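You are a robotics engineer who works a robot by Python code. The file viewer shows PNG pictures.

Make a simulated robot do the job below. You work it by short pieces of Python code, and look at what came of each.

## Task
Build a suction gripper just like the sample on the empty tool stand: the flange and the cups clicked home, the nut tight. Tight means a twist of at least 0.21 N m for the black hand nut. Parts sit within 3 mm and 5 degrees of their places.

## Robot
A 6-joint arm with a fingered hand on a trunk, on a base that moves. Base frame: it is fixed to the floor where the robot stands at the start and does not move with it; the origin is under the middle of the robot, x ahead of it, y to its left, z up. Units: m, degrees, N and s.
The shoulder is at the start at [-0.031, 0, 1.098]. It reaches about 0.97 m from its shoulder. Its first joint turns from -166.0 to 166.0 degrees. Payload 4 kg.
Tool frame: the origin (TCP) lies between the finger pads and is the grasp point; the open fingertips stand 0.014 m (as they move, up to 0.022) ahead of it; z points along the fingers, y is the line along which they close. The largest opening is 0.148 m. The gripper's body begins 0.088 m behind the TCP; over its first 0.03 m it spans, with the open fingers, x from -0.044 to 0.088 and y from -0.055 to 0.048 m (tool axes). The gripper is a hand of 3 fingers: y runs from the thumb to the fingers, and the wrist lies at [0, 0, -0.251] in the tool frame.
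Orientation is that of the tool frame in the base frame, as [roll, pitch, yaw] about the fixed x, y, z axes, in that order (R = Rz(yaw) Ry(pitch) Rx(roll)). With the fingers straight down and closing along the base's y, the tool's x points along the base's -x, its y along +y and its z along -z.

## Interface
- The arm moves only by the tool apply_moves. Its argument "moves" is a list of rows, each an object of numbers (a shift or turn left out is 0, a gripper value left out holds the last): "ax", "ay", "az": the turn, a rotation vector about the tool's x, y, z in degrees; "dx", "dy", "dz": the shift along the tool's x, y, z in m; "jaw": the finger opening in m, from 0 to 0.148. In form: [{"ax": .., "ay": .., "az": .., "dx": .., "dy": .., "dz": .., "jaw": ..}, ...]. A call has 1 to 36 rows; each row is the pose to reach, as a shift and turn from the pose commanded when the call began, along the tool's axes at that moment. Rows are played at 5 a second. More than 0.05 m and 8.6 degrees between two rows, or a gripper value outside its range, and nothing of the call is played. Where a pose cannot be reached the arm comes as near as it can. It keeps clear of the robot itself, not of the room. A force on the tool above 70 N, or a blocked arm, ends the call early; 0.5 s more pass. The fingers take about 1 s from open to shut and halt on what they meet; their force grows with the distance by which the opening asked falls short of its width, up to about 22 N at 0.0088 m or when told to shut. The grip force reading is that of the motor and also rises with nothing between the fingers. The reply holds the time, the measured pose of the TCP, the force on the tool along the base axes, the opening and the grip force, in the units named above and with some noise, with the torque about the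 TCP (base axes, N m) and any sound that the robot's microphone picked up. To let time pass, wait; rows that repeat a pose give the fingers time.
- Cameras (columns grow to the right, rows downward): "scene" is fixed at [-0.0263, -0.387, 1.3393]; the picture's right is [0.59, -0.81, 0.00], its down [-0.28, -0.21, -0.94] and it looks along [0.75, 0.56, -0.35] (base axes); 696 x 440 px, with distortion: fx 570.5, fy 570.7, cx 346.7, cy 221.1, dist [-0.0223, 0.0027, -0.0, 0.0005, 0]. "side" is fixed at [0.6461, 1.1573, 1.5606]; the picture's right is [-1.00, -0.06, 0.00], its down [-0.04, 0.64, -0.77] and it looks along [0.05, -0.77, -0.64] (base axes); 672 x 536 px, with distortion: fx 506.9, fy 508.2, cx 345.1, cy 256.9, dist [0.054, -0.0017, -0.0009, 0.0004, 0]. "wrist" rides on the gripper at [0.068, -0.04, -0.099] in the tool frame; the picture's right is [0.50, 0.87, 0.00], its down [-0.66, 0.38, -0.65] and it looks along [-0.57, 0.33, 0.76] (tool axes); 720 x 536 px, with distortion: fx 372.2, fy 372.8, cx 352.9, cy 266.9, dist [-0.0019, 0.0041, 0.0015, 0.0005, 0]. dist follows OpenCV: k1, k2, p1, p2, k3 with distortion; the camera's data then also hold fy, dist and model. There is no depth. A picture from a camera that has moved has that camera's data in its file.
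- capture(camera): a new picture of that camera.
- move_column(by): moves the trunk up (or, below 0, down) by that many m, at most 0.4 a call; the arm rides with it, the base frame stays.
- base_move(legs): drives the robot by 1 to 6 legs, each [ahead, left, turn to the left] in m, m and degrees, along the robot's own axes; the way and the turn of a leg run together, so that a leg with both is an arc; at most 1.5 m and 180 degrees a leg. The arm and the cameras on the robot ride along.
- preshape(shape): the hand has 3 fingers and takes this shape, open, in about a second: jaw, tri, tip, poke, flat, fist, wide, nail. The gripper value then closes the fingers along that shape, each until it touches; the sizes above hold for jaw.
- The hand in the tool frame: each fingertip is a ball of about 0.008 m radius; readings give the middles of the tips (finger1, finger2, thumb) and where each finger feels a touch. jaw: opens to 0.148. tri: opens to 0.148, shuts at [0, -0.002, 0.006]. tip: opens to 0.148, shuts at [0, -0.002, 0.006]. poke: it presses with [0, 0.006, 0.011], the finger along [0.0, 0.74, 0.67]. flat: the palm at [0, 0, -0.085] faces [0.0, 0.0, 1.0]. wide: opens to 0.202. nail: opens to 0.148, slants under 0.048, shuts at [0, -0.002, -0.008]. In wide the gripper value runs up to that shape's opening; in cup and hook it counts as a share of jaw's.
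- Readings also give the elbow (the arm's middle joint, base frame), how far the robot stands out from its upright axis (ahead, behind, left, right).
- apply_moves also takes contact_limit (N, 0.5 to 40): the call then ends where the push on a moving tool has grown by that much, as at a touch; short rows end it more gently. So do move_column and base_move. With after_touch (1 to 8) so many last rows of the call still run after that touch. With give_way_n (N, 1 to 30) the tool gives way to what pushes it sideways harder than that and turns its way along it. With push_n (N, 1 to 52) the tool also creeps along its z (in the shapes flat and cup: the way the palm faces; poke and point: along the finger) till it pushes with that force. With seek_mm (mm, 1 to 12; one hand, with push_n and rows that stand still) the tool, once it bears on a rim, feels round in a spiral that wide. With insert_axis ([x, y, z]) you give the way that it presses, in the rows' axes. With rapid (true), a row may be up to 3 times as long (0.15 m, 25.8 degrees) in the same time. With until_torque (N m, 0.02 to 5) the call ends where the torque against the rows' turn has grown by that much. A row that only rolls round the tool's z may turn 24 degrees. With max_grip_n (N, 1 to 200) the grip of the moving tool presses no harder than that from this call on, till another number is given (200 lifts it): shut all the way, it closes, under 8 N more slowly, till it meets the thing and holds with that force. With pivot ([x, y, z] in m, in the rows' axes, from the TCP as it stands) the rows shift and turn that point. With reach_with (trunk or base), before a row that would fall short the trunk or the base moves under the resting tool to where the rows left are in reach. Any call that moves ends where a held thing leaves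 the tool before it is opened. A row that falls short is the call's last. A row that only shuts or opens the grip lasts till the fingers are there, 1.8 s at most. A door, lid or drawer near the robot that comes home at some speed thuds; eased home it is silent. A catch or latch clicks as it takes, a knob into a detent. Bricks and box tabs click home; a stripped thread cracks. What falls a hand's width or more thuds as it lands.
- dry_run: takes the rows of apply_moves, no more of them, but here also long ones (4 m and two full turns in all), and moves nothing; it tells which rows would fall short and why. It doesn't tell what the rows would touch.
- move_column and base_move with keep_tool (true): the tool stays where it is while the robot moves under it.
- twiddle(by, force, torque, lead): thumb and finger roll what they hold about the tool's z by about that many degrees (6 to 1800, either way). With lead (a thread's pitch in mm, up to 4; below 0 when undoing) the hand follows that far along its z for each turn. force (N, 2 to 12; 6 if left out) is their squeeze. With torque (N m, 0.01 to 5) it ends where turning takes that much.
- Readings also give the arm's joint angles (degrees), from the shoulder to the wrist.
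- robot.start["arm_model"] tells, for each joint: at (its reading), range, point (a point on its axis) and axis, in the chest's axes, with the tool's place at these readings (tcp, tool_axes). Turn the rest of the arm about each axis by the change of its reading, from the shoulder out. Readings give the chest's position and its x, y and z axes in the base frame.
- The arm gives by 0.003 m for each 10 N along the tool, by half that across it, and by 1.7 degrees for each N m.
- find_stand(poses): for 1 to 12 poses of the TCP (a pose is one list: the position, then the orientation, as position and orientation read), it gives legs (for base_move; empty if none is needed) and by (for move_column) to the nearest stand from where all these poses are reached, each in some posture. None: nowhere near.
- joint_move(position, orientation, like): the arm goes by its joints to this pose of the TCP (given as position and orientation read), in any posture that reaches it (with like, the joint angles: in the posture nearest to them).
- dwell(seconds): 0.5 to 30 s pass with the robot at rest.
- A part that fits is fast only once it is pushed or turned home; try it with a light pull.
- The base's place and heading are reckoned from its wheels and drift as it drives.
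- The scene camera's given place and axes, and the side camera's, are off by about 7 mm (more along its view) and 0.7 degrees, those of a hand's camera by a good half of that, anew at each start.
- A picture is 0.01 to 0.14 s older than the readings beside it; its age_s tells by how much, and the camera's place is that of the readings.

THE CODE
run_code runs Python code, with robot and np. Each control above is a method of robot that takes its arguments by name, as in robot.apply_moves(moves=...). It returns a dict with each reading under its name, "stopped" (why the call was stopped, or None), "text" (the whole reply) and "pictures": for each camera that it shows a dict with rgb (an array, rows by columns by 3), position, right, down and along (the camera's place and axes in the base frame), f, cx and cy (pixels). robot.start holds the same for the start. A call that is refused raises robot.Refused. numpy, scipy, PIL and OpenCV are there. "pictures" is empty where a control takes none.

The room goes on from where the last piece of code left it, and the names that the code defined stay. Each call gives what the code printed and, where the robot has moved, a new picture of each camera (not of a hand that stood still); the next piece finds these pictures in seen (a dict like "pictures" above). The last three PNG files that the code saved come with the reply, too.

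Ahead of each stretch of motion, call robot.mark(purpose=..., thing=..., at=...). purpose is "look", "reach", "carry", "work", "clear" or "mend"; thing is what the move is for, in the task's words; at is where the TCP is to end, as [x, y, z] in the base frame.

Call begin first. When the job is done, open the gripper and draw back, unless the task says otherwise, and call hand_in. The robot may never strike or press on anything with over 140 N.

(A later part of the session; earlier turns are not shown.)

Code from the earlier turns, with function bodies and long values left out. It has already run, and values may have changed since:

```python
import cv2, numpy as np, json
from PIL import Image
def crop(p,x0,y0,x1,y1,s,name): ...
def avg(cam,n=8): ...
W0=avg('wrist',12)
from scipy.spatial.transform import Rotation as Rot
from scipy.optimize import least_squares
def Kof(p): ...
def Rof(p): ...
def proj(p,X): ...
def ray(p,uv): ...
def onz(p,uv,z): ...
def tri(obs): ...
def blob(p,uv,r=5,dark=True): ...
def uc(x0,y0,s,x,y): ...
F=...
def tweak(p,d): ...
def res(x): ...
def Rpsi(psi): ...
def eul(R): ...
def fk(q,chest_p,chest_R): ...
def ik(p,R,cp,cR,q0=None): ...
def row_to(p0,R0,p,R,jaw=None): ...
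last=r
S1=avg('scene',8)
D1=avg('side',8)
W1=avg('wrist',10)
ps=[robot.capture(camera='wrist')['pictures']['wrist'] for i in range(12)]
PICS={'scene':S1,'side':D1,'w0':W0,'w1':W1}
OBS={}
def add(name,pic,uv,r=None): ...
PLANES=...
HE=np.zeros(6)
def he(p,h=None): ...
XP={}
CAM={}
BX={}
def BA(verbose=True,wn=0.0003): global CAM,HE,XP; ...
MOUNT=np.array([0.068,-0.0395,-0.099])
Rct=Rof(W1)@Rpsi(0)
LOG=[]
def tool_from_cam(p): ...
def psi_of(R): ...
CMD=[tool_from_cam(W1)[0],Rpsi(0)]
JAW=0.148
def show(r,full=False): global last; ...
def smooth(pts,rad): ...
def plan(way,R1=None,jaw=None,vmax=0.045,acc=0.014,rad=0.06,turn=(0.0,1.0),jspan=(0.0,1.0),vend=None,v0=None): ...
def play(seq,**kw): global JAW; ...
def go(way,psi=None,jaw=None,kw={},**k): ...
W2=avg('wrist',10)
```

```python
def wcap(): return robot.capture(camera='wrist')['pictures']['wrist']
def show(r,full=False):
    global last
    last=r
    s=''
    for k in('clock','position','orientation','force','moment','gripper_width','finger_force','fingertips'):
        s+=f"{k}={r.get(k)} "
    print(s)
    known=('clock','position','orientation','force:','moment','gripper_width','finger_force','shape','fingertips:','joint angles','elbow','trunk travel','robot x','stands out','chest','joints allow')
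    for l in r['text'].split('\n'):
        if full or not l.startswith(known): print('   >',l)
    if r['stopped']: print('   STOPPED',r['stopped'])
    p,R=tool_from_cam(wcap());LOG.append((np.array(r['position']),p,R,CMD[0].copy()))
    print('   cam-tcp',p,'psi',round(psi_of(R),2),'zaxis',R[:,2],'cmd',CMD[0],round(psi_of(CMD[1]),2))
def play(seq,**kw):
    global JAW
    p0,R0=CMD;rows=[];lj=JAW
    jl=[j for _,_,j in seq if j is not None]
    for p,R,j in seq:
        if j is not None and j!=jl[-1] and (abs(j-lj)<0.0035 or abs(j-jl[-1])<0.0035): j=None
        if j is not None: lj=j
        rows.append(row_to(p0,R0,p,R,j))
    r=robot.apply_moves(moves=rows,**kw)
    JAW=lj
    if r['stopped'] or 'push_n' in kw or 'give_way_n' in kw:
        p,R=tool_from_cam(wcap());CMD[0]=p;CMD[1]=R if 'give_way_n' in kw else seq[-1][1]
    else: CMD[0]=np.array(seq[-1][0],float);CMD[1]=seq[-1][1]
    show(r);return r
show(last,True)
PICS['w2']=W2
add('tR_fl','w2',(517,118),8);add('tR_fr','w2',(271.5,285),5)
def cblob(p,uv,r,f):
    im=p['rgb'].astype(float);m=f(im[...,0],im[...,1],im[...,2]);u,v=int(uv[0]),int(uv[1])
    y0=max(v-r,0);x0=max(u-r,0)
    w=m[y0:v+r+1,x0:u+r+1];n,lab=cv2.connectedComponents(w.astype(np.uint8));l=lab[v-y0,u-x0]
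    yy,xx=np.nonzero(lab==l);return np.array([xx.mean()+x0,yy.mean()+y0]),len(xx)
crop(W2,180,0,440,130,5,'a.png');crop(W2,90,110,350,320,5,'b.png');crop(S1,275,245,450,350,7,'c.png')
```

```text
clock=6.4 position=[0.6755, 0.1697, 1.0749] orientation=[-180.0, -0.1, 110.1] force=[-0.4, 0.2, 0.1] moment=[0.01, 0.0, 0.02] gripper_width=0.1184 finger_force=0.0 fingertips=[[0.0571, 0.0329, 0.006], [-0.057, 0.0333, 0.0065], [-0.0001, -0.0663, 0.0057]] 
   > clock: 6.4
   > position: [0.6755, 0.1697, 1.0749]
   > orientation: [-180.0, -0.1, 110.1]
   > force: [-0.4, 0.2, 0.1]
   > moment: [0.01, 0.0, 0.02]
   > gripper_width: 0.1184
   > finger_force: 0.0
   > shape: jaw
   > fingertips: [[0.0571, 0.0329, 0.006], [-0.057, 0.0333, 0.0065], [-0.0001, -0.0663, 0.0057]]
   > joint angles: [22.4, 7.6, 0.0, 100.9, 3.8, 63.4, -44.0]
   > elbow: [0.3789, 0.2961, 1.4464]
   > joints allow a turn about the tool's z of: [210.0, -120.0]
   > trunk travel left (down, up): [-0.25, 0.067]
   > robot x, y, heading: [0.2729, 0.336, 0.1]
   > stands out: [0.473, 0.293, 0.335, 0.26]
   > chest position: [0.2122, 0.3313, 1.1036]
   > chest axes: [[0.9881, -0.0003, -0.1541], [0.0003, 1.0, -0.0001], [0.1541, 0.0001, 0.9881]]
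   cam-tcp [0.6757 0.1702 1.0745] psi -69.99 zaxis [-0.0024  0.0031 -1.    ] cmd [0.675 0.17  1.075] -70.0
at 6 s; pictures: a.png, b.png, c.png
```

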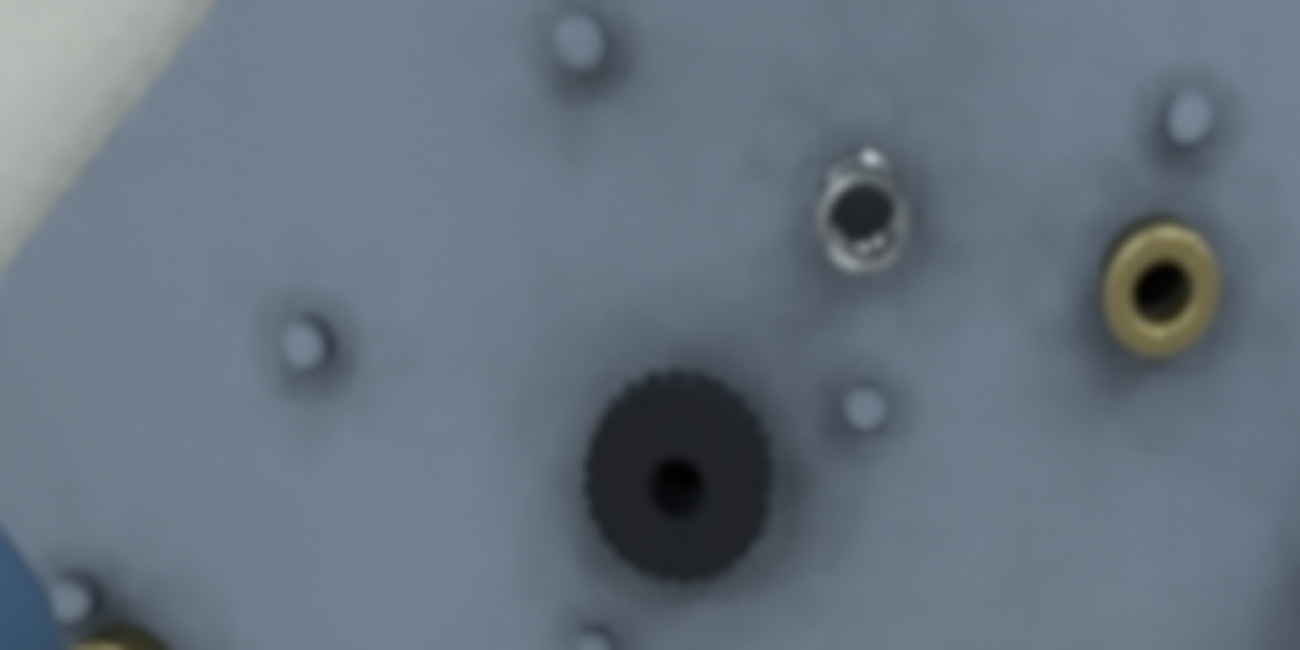

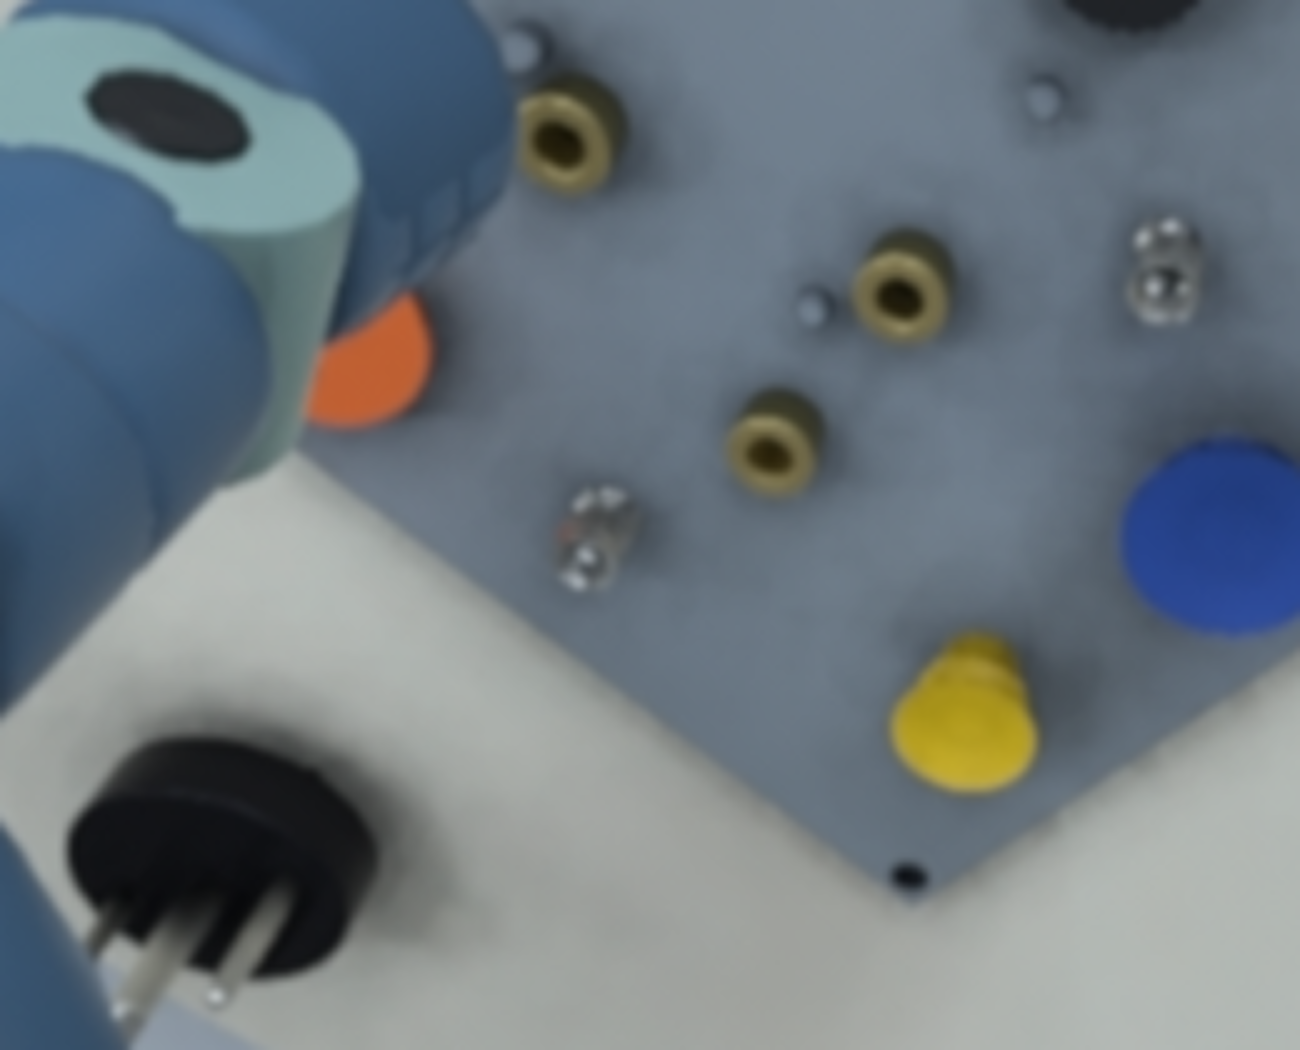

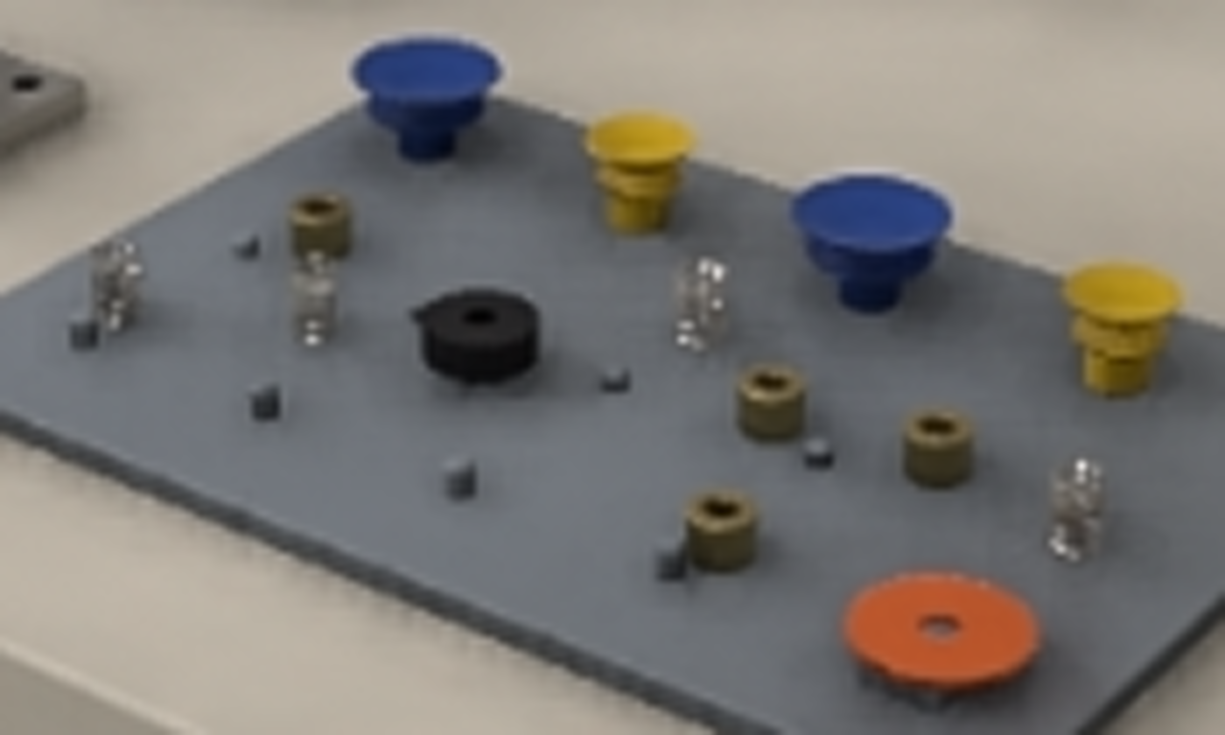

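```python
A=lambda x,y:uc(180,0,5,x,y);B=lambda x,y:uc(90,110,5,x,y);Cc=lambda x,y:uc(275,245,7,x,y);Dd=lambda x,y:uc(300,115,6,x,y);Ww=lambda x,y:uc(100,130,4,x,y)
def addm(n,**k):
    for c,v in k.items(): add(n,c,v)
addm('nut',w2=A(678,487))
addm('b1',w2=A(1162,291),scene=Cc(319,207),side=Dd(338,610),w0=Ww(848,712))
addm('b2',w2=B(900,298),scene=Cc(771,382),side=Dd(374,415),w0=Ww(428,532))
addm('b3',w2=B(770,455),scene=Cc(937,425),side=Dd(365,363),w0=Ww(281,489))
addm('b4',w2=B(559,145),scene=Cc(721,508),side=Dd(502,391),w0=Ww(402,370))
addm('cB1',w2=(475.5,118),scene=Cc(427,70),side=Dd(175,600))
addm('cY1',w2=(399,173),scene=Cc(640,140),side=Dd(191,498))
addm('cB2',w2=(335.7,218),scene=Cc(871,213),side=Dd(209,405))
addm('cY2',w2=B(964,735),scene=Cc(1122,292),side=Dd(223,321))
PLANES.append(['b1','b2','b3','b4'])
BA()
fl=[tri([(CAM['scene'],uc(470,290,10,*a)),(CAM['side'],uc(345,115,18,*b))])[0] for a,b in[((343,445),(334,522)),((490,575),(468,428)),((418,512),(406,482))]]
print(fl)
```

```text
cost 15.9 HE mm [-0.9842  5.6807  2.4953] deg [-0.0761 -0.3072  0.0106] sd [1.2418 2.9568 3.3634] [0.1223 0.2117 0.2001]
scene [15.2502  7.3515 -4.3607] [-0.3426  0.781   0.4752]
side [ 3.7552 15.462   1.9447] [ 0.0495 -0.3359  0.2888]
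w0 [1.1236 2.5645 0.1132] [ 0.0003 -0.0136  0.1422]
w1 [-0.0133  0.0213 -0.062 ] [-0.0038  0.0122 -0.0047]
w2 [-0.0054 -0.0476  0.0238] [-0.0011 -0.0019 -0.0007]
tR_nl [0.5915 0.2508 0.8655] [1.1 1.  5.2] {}
tR_nr [ 0.5893 -0.0451  0.8655] [1.9 3.  5.2] {}
tR_fr [ 0.7839 -0.0466  0.8655] [3.  3.3 5.2] {}
st_nl [0.6423 0.4326 0.8674] [1.5 1.3 5.2] {}
st_nr [0.6416 0.3361 0.8674] [1.4 1.  5.2] {}
st_fr [0.7178 0.3354 0.8674] [2.  1.2 5.2] {}
tL_nl [0.5962 0.8398 0.8655] [2.6 4.4 5.2] {}
tL_nr [0.5945 0.6444 0.8655] [1.9 2.9 5.2] {}
tL_fr [0.8501 0.6426 0.8655] [3.3 3.2 5.2] {}
tL_fl [0.8518 0.8377 0.8655] [3.8 4.6 5.2] {}
fl_top [ 0.6785 -0.1497  0.9358] [2.7 3.9 4.9] {}
s_nut [0.9414 0.3626 1.0387] [3.8 2.3 4.6] {}
washer [ 0.6202 -0.0187  0.8755] [2.  2.8 5.2] {}
nut [0.6663 0.1377 0.8792] [1.7 1.7 5.2] {}
blue [0.6174 0.5557 0.8831] [1.7 2.1 5.2] {}
green [0.6222 0.6962 0.8745] [2.2 3.3 5.2] {}
red [0.6227 0.7872 0.8748] [2.5 4.  5.2] {}
cross [0.7834 0.7406 0.8792] [3.1 3.8 5.2] {}
st_fl [0.7187 0.4319 0.8674] [2.1 1.6 5.2] {}
tR_fl [0.7868 0.249  0.8655] [2.5 1.5 5.2] {}
sa_nr [0.8826 0.3446 0.938 ] [3.3 1.9 4.9] {}
sa_nl [0.9382 0.4232 0.9381] [3.7 2.3 4.9] {}
cr_h1 [0.7832 0.7227 0.8792] [3.1 3.7 5.2] {}
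cr_h2 [0.7834 0.7589 0.8792] [3.2 3.9 5.2] {}
bl_h1 [0.6179 0.5376 0.8831] [1.6 2.  5.2] {}
bl_h2 [0.6167 0.5738 0.8831] [1.7 2.3 5.2] {}
b1 [0.692  0.2084 0.8771] [1.8 1.3 5.2] {}
b2 [0.684  0.0657 0.8771] [2.  2.2 5.2] {}
b3 [0.6895 0.024  0.8771] [2.2 2.6 5.2] {}
b4 [0.63   0.0434 0.8771] [1.8 2.3 5.2] {}
cB1 [0.7539 0.2224 0.889 ] [2.3 1.5 5.1] {}
cY1 [0.7536 0.1519 0.8887] [2.4 1.8 5.2] {}
cB2 [0.7526 0.0816 0.8889] [2.5 2.3 5.1] {}
cY2 [0.7522 0.0111 0.889 ] [2.6 2.8 5.1] {}
[array([ 0.6891, -0.136 ,  0.8841]), array([ 0.6687, -0.166 ,  0.8852]), array([ 0.6785, -0.1512,  0.8839])]
at 6 s; pictures: none, as the robot has not moved
```

```python
r=go([[0.676,-0.152,1.02],[0.676,-0.152,0.965]],psi=-122,jaw=0.088,turn=(0,0.85),rad=0.08)
W3=avg('wrist',8);PICS['w3']=W3;crop(W3,200,20,520,320,4,'a.png')
```

```text
clock=9.3 position=[0.6764, -0.1517, 0.965] orientation=[-179.9, 0.2, 58.0] force=[-0.8, 0.1, -0.5] moment=[0.0, 0.01, 0.0] gripper_width=0.0841 finger_force=0.0 fingertips=[[0.0433, 0.0244, 0.0061], [-0.0433, 0.0247, 0.0065], [0.0, -0.0513, 0.0065]] 
   cam-tcp [ 0.6784 -0.1522  0.9658] psi -122.08 zaxis [-0.0031 -0.0008 -1.    ] cmd [ 0.676 -0.152  0.965] -122.0
at 9 s; pictures: scene, wrist, side, a.png
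```

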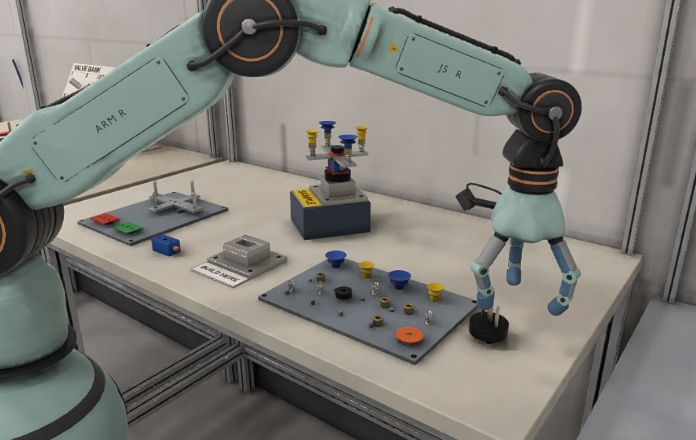

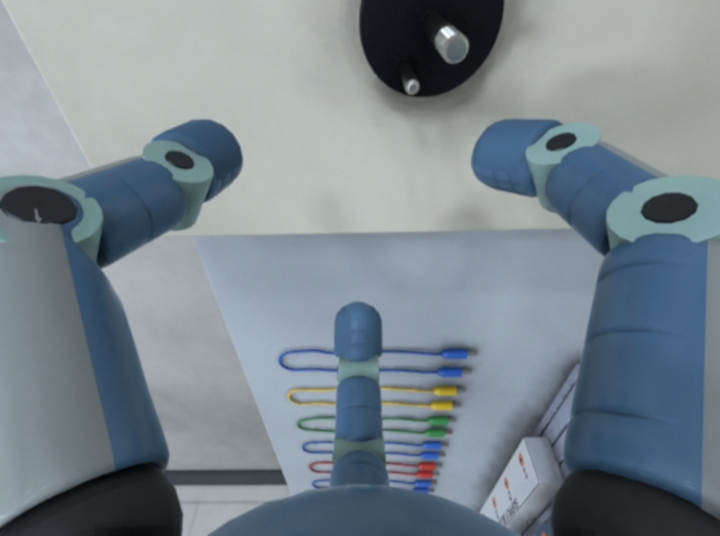

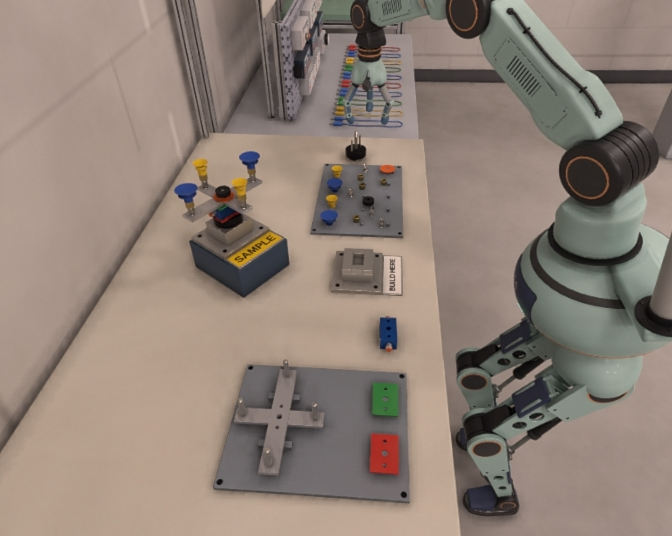

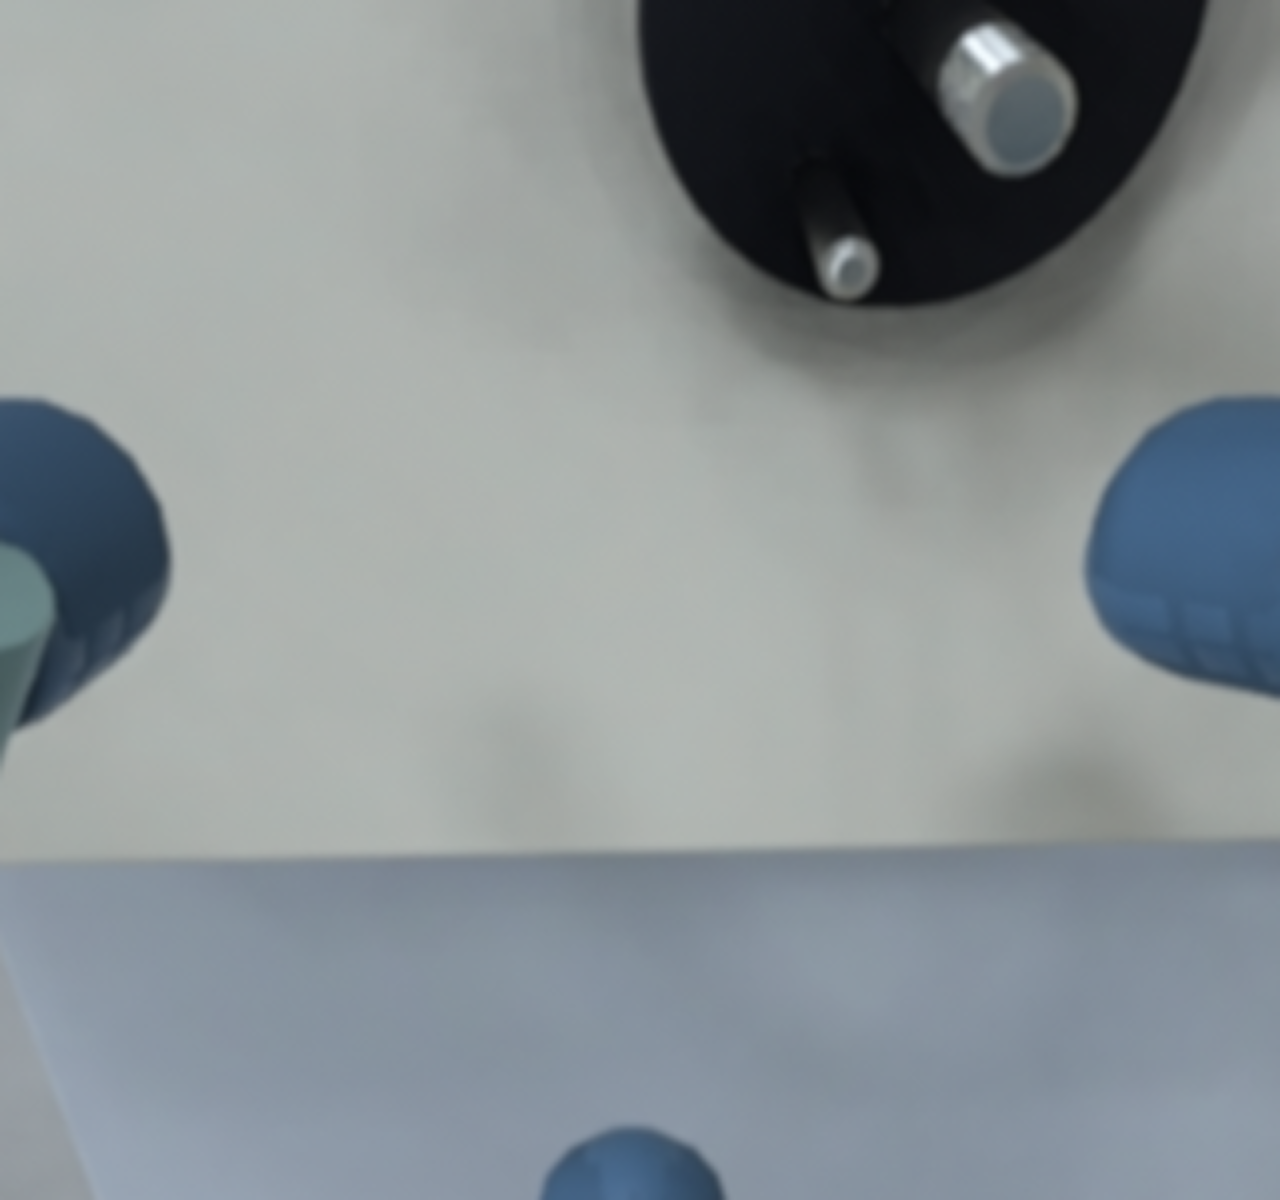

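```python
S2=avg('scene',8);D2=avg('side',8)
def diffim(a,b):
    a=a['rgb'].astype(float);b=b['rgb'].astype(float);b*=np.median(a)/np.median(b)
    return np.clip(np.abs(a-b)*3,0,255).astype(np.uint8)
Image.fromarray(np.vstack([diffim(S1,S2)[:,:672],diffim(D1,D2)])).save('a.png')
crop(S2,450,275,530,365,10,'b.png');crop(D2,335,122,380,167,18,'c.png')
W3b=avg('wrist',4);print(np.abs(W3b['rgb'].astype(int)-W3['rgb']).max(),W3b['position'],W3['position'])
```

```text
4 [ 0.6814 -0.0735  1.0647] [ 0.6814 -0.0735  1.0647]
at 9 s; pictures: a.png, b.png, c.png
```

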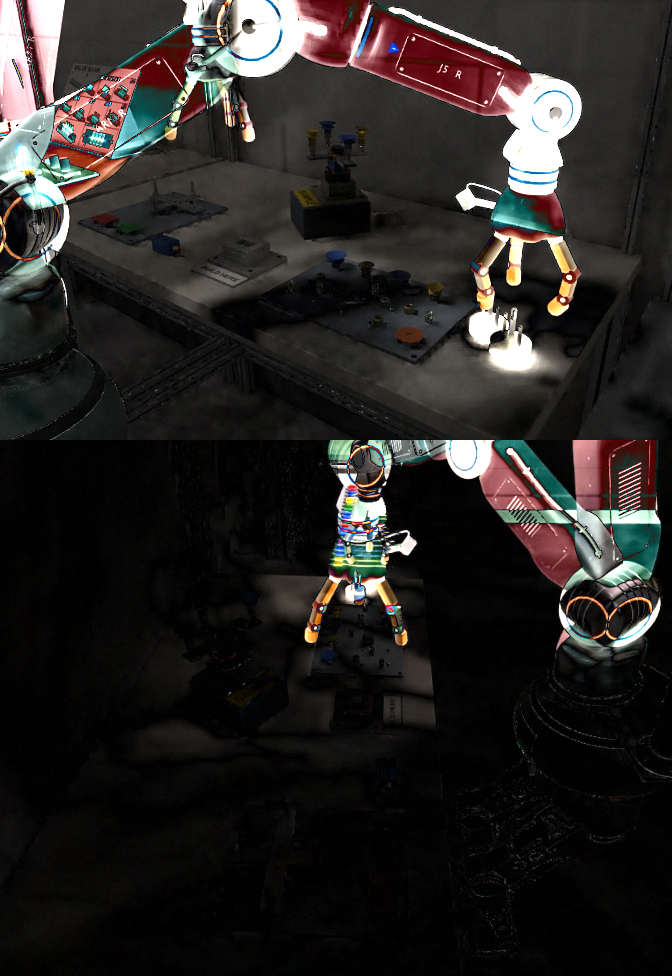

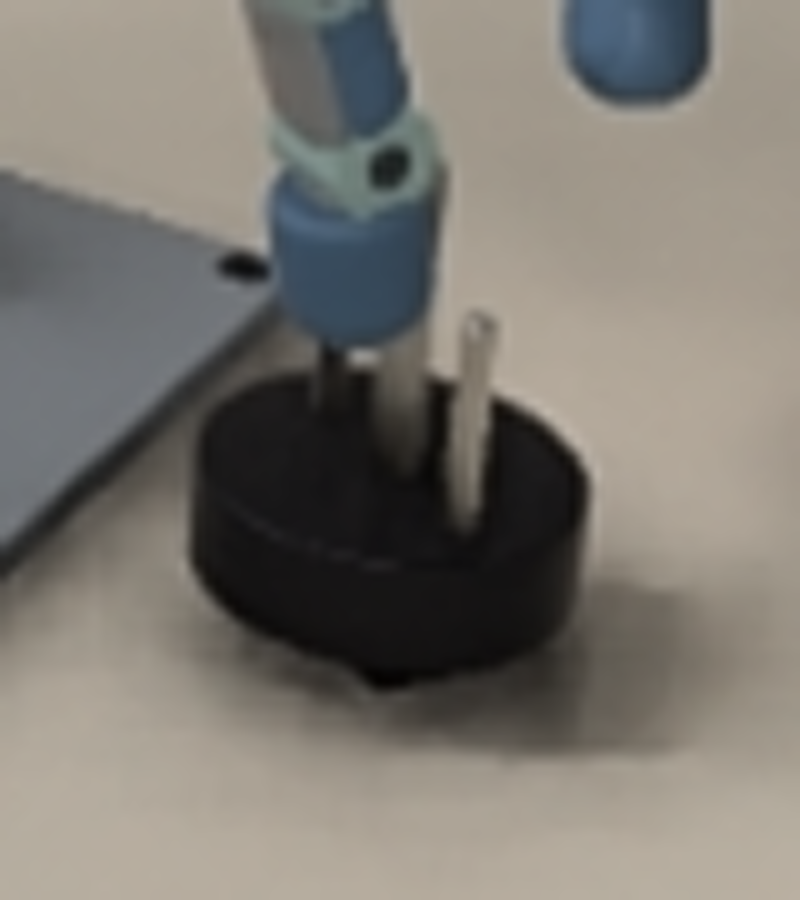

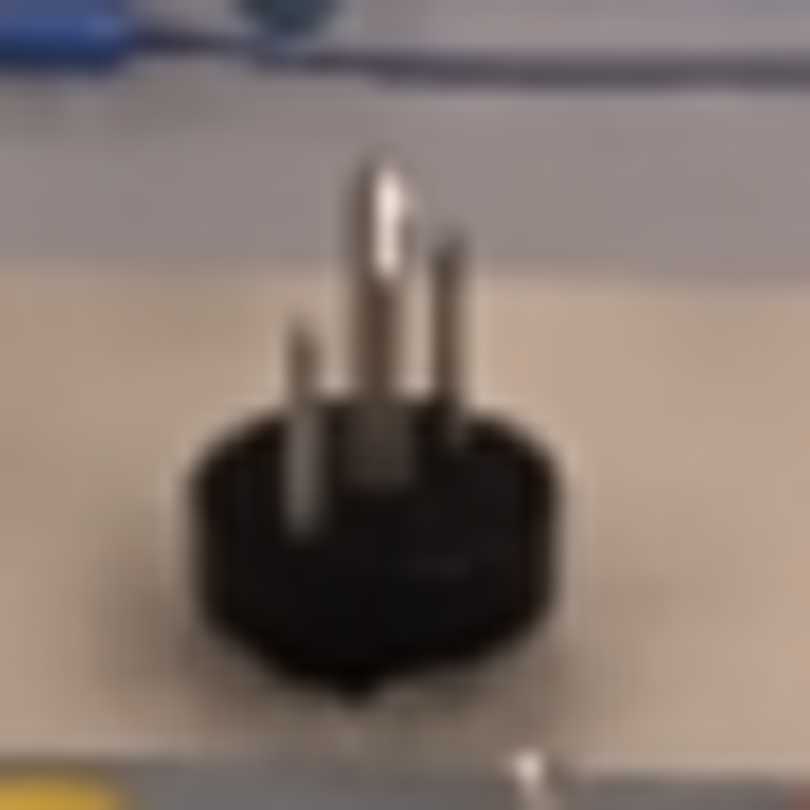

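```python
E=lambda x,y:uc(200,20,4,x,y);G=lambda x,y:uc(450,275,10,x,y);H=lambda x,y:uc(335,122,18,x,y)
addm('f_stud',w3=E(1025,118),side=H(383,168))
addm('f_d1',w3=E(852,271),scene=G(481,320),side=H(451,240))
BA(False,wn=0.0007)
for k in('f_stud','f_d1'):print(k,XP[k])
for a,b in[((330,412),(303,532)),((467,525),(448,443)),((400,468),(377,482))]:
    print(tri([(CAM['scene'],G(*a)),(CAM['side'],H(*b))]))
def circ(c,r,n=72): 
    t=np.linspace(0,2*np.pi,n);return np.array(c)+r*np.c_[np.cos(t),np.sin(t),0*t]
def overlay(p,cam,curves,box,s,name=None,gamma=1.0):
    x0,y0,x1,y1=box;im=cv2.resize(p['rgb'][y0:y1,x0:x1],None,fx=s,fy=s,interpolation=cv2.INTER_CUBIC)
    im=(255*(im/255.)**gamma).astype(np.uint8).copy()
    for c in curves:
        uv=np.atleast_2d(proj(cam,c));q=((uv-[x0,y0]+0.5)*s-0.5)
        if len(q)==1: cv2.drawMarker(im,tuple(int(round(a)) for a in q[0]),(255,0,255),cv2.MARKER_CROSS,12,1)
        else: cv2.polylines(im,[np.round(q*16).astype(np.int32)],False,(255,0,255),1,cv2.LINE_AA,4)
    if name: Image.fromarray(im).save(name)
    return im
c=XP['f_stud'].copy();zt=XP['tR_nl'][2];print(zt)
cs=[circ([c[0],c[1],z],0.028) for z in(zt+0.020,zt+0.002)]
overlay(W3,CAM['w3'],cs,(340,0,520,110),5,'a.png',0.6);overlay(S2,CAM['scene'],cs,(450,295,530,365),10,'b.png',0.6)
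print(onz(CAM['scene'],G(385,690),zt-0.004)-c, onz(CAM['side'],H(360,700),zt-0.004)-c)
```

```text
cost 16.6 HE mm [-1.3992  5.8135  2.7692] deg [-0.0696 -0.2639 -0.0007] sd [1.3759 3.0788 3.4021] [0.1217 0.1648 0.1705]
f_stud [ 0.7093 -0.1051  0.9368]
f_d1 [ 0.6994 -0.1207  0.9181]
(array([ 0.7201, -0.0912,  0.8829]), [array([ 0.13, -0.15]), array([0.06, 0.09])])
(array([ 0.6996, -0.1216,  0.8834]), [array([-0.26,  0.31]), array([-0.12, -0.18])])
(array([ 0.7096, -0.107 ,  0.8835]), [array([ 0.01, -0.02]), array([0.01, 0.01])])
0.8641482226541813
[-0.0222 -0.0117 -0.0766] [ 0.0014  0.0239 -0.0766]
at 9 s; pictures: a.png, b.png
```

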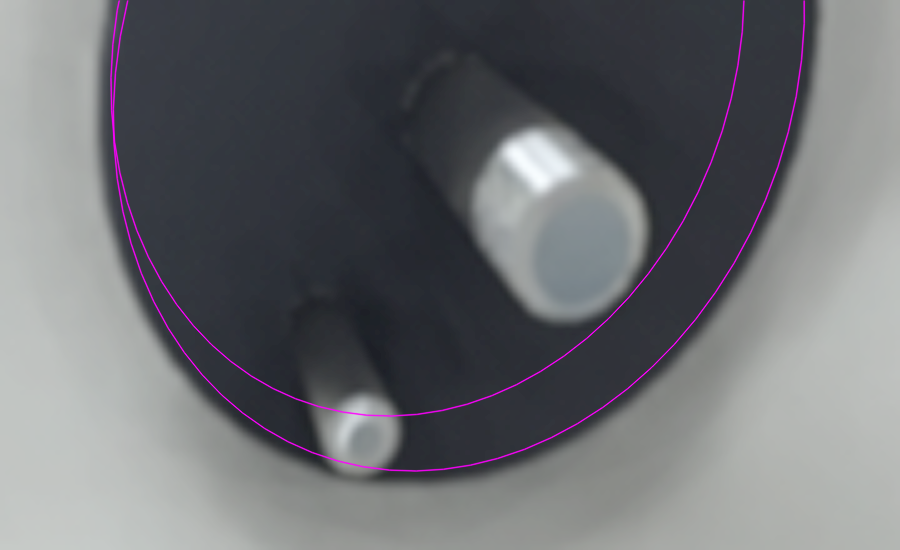

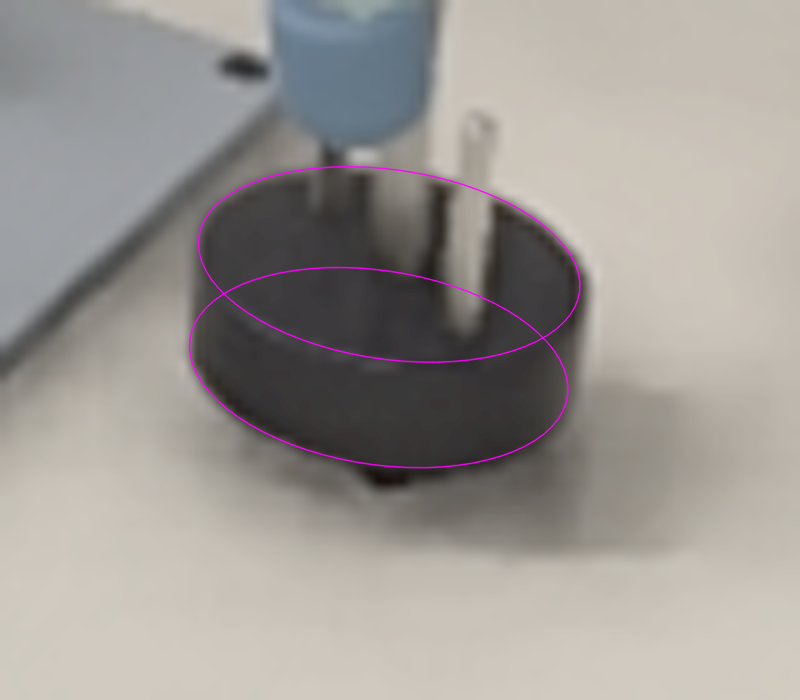

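```python
def sph(cam,c,r):
    d=c-cam['position'];d/=np.linalg.norm(d);a=np.cross(d,[0,0,1]);a/=np.linalg.norm(a);b=np.cross(d,a)
    t=np.linspace(0,2*np.pi,50);return c+r*(np.outer(np.cos(t),a)+np.outer(np.sin(t),b))
pt=np.array([0.6769,-0.152,0.9653]);Rt=Rpsi(-122)
tips=[pt+Rt@np.array(t) for t in last['fingertips']]
overlay(S2,CAM['scene'],[sph(CAM['scene'],t,0.008) for t in tips],(465,235,590,325),9,'a.png')
overlay(W3,CAM['w3'],[sph(CAM['w3'],t,0.008) for t in tips],(140,100,580,380),3,'b.png')
overlay(D2,CAM['side'],[sph(CAM['side'],t,0.008) for t in tips],(338,85,400,130),16,'c.png')
```

```text
at 9 s; pictures: a.png, b.png, c.png
```

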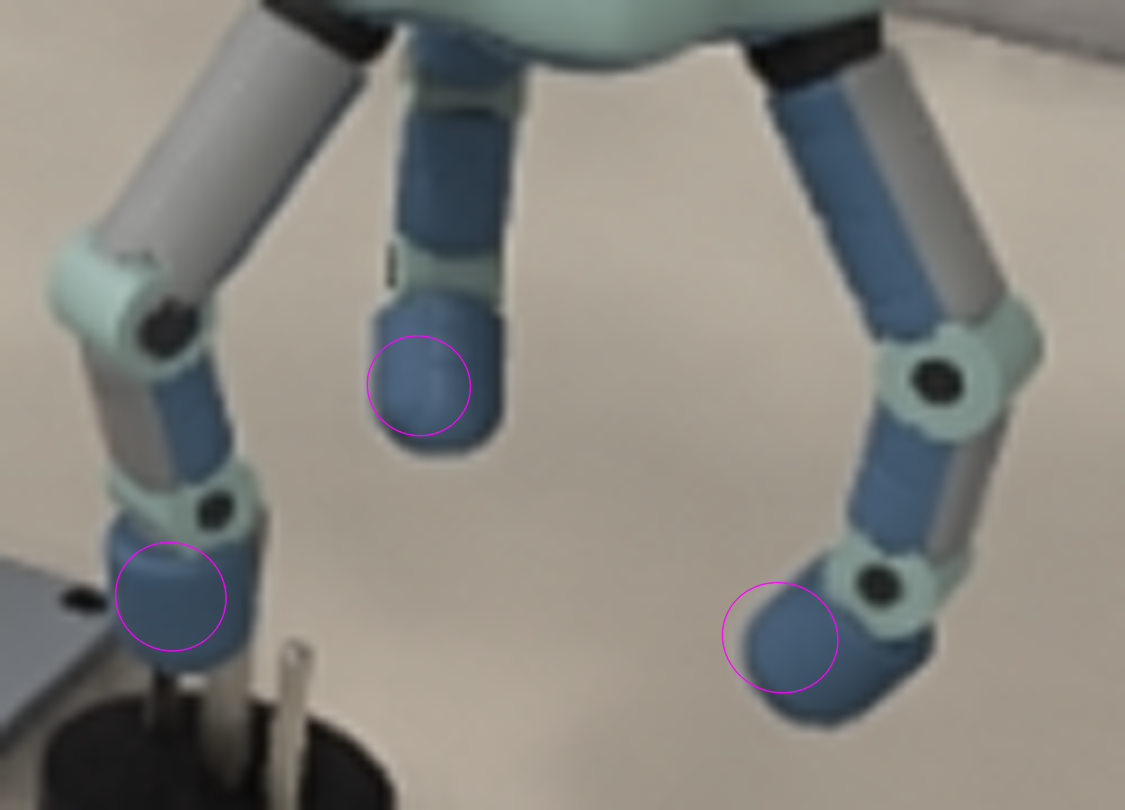

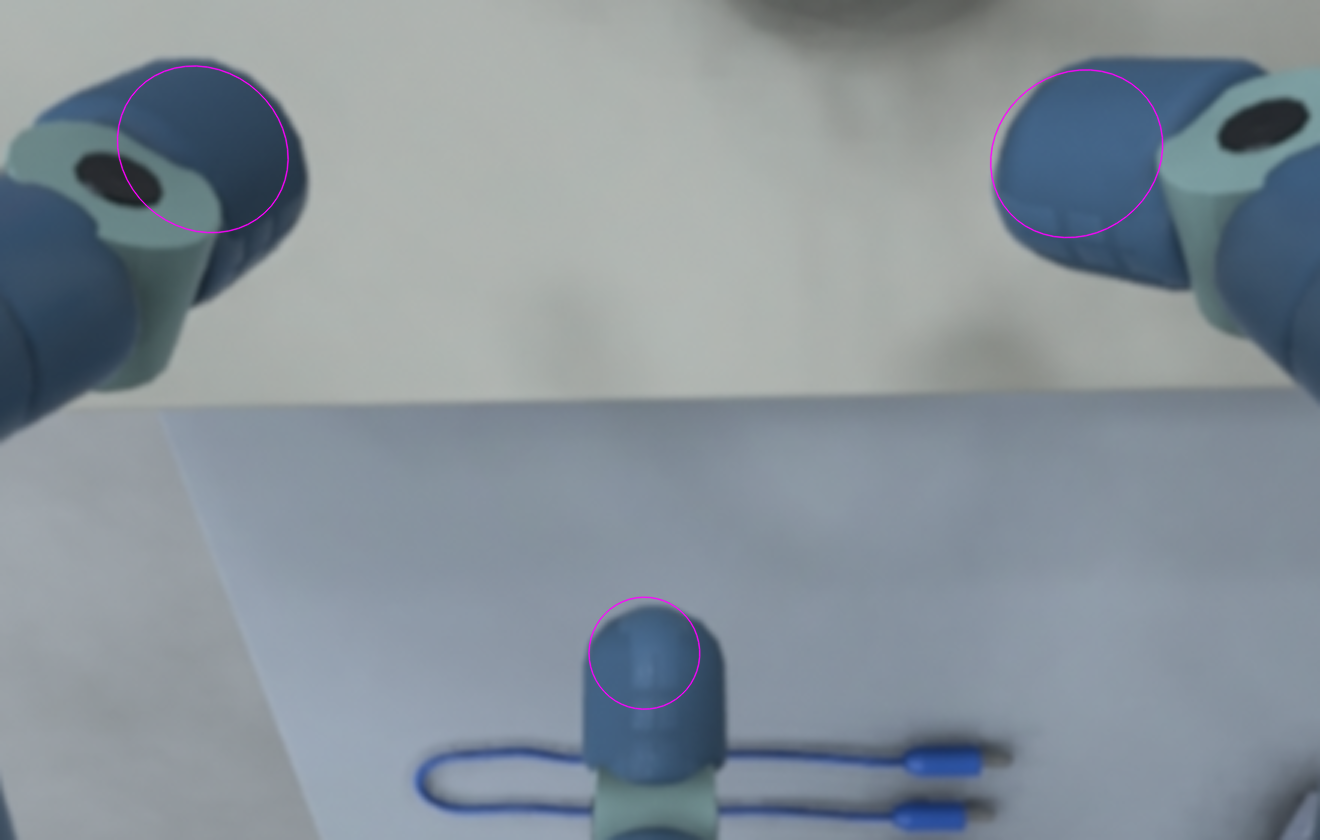

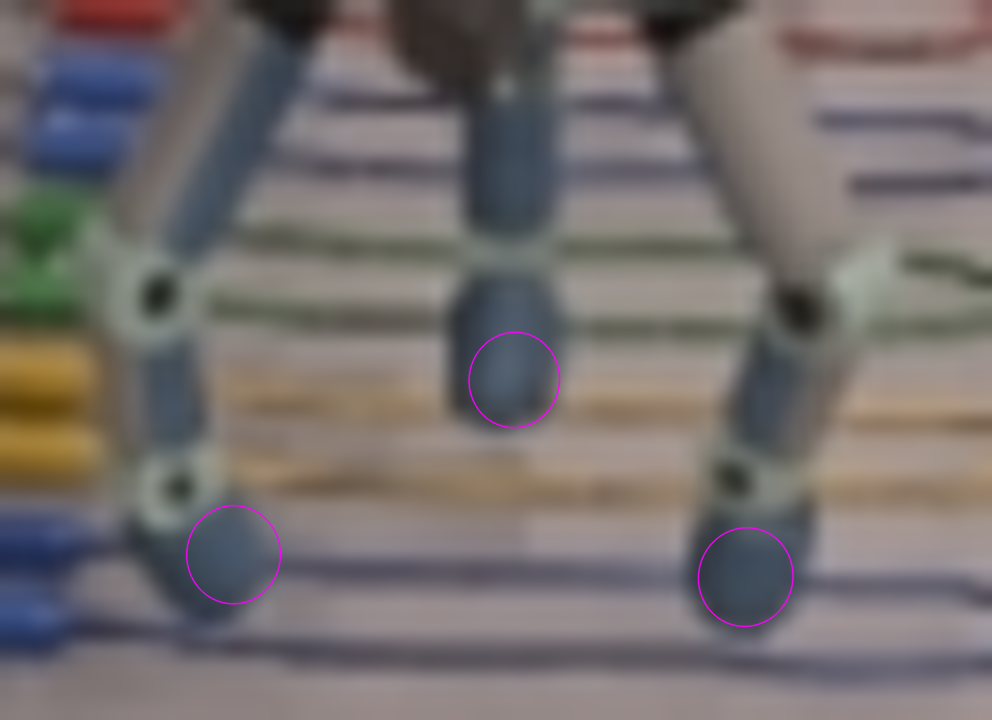

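```python
robot.mark(purpose='reach',thing='flange',at=[0.708,-0.105,0.8865])
r=go([[0.708,-0.105,0.965],[0.708,-0.105,0.8865]],rad=0.018,vmax=0.025,acc=0.01)
W4=avg('wrist',8);PICS['w4']=W4;S3=avg('scene',6);crop(W4,180,60,540,400,3,'a.png');crop(S3,440,270,550,365,9,'b.png')
```

```text
clock=11.2 position=[0.7085, -0.1046, 0.8863] orientation=[-179.9, 0.2, 58.1] force=[0.7, -0.1, -0.7] moment=[-0.02, 0.0, -0.01] gripper_width=0.0877 finger_force=0.0 fingertips=[[0.0446, 0.0256, 0.0055], [-0.0448, 0.0263, 0.0053], [0.0006, -0.0521, 0.0055]] 
   cam-tcp [ 0.709  -0.1042  0.886 ] psi -122.04 zaxis [-0.0034  0.0007 -1.    ] cmd [ 0.708  -0.105   0.8865] -122.0
at 11 s; pictures: scene, wrist, side, a.png, b.png
```

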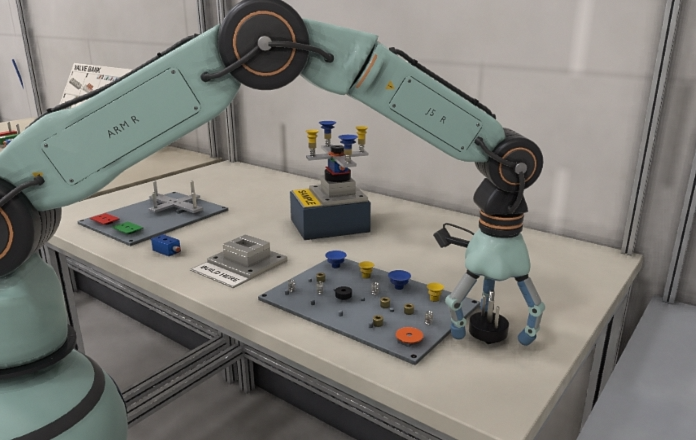

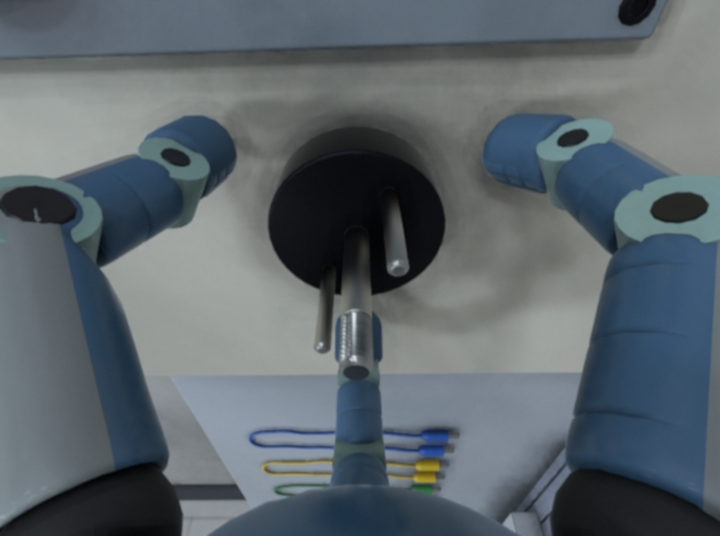

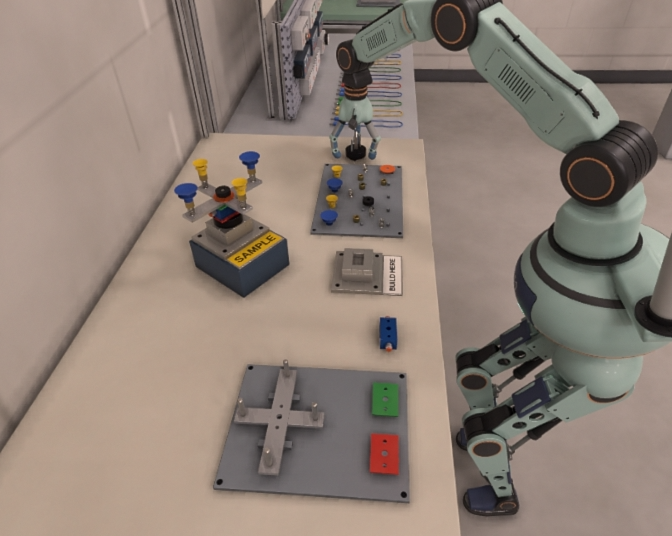

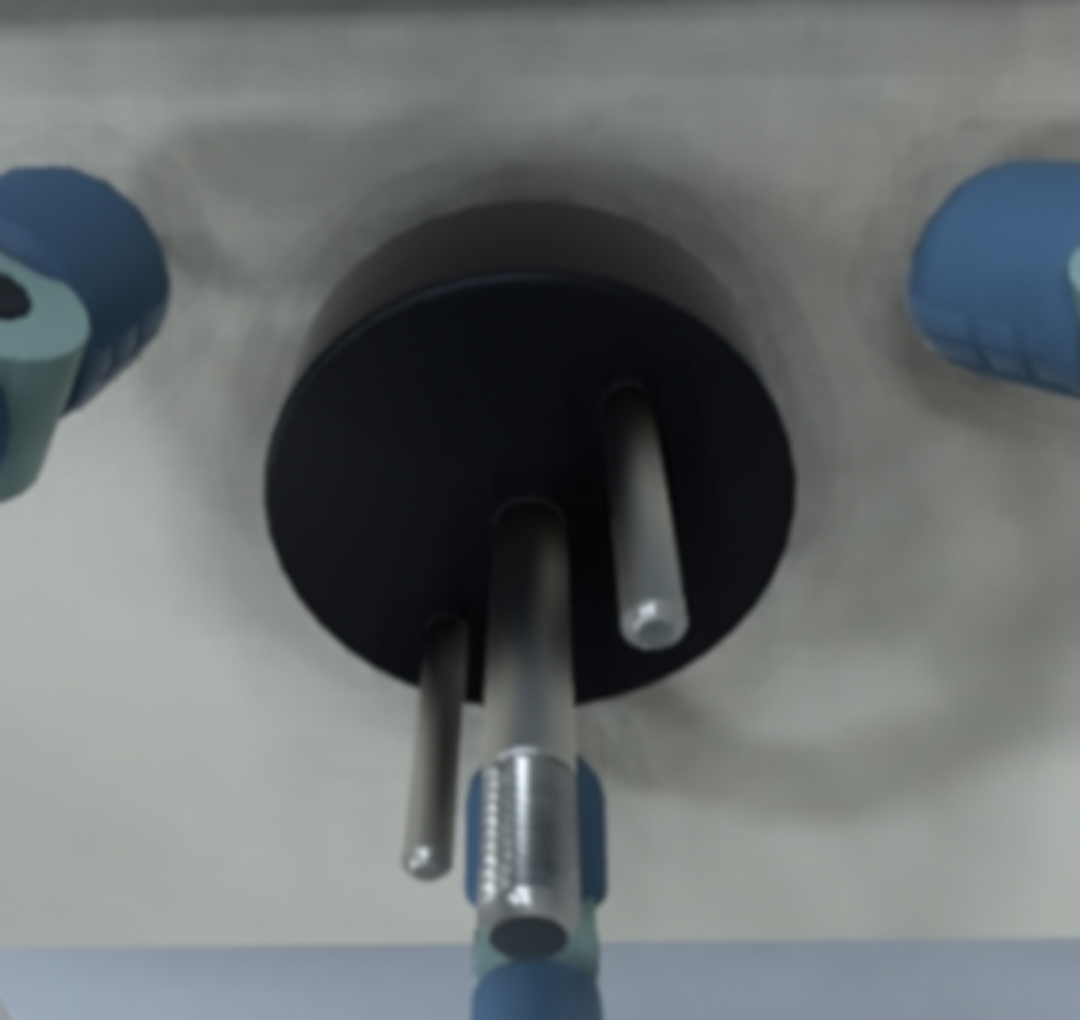

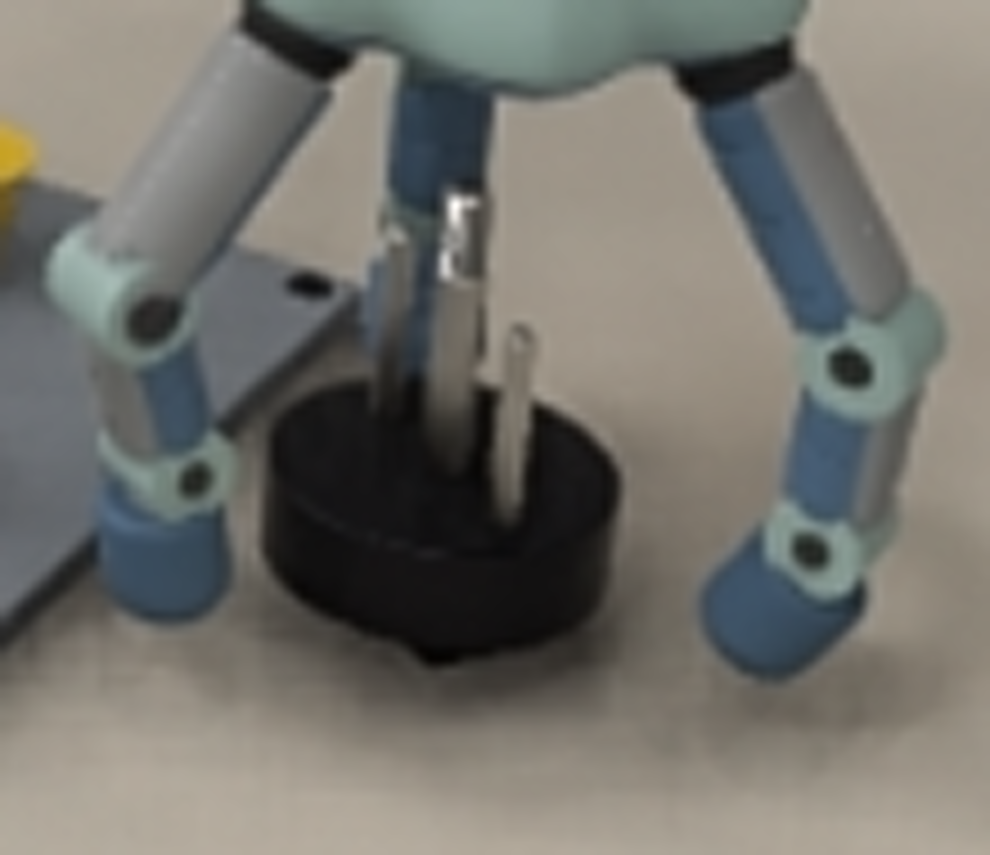

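```python
I=lambda x,y:uc(180,60,3,x,y);J=lambda x,y:uc(440,270,9,x,y)
addm('f_stud',w4=I(529,937),scene=J(464,197))
addm('f_d1',w4=I(426,868))
addm('f_d2',w4=I(656,630),scene=J(398,232),side=H(300,322))
add('tR_fr','w4',(637,9))
PLANES.append(['f_d1','f_d2'])
BA(False,wn=0.0006)
for k in('f_stud','f_d1','f_d2','tR_fr','st_nl','st_nr','st_fr','st_fl'):print(k,XP[k])
for c in PICS: print(c,BX[c][:3]*1e3,np.degrees(BX[c][3:]))
d=XP['f_d2']-XP['f_d1'];print(np.degrees(np.arctan2(d[1],d[0])),np.linalg.norm(d))
c=XP['f_stud'].copy();z=XP['f_d1'][2]-0.035
pt=np.array([0.7085,-0.1046,0.8863]);tips=[pt+Rt@np.array(t) for t in last['fingertips']]
cs=[circ([c[0],c[1],zz],0.029) for zz in(z,z-0.017)]
overlay(W4,CAM['w4'],cs+[sph(CAM['w4'],t,0.008) for t in tips],(140,0,680,400),2,'a.png',0.7)
overlay(S3,CAM['scene'],cs+[sph(CAM['scene'],t,0.008) for t in tips],(440,280,550,355),9,'b.png',0.7);print(z)
```

```text
cost 28.6 HE mm [-1.3719  4.3537  1.9482] deg [-0.1901 -0.3056 -0.0881] sd [1.3205 2.6401 2.9027] [0.11   0.1632 0.1648]
f_stud [ 0.7082 -0.103   0.938 ] [1.5 1.4 3.9] {'scene': array([ 0.3, -1.1])}
f_stud [ 0.7082 -0.103   0.938 ]
f_d1 [ 0.698  -0.1182  0.9204]
f_d2 [ 0.7186 -0.0882  0.9204]
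tR_fr [ 0.7837 -0.0462  0.8668]
st_nl [0.6415 0.4314 0.8687]
st_nr [0.6409 0.3354 0.8687]
st_fr [0.717  0.3348 0.8687]
st_fl [0.7178 0.4308 0.8687]
scene [16.7756  8.1318 -3.9277] [-0.3739  0.7769  0.5193]
side [ 1.9962 12.0599  1.1519] [ 0.0541 -0.3457  0.3584]
w0 [1.9956 3.1602 0.1038] [-0.0022 -0.0113  0.1512]
w1 [-0.3197  0.0028  0.0336] [-0.0065  0.0187 -0.0119]
w2 [ 0.5881 -0.4134  0.4034] [-0.0041 -0.023   0.0005]
w3 [-0.7689  0.4455 -0.0427] [ 0.0087  0.0117 -0.0053]
w4 [ 0.2844 -0.1312 -0.7113] [-0.0029 -0.0009  0.0127]
55.54747581198461 0.036364690631442376
0.8853833085931347
at 11 s; pictures: a.png, b.png
```

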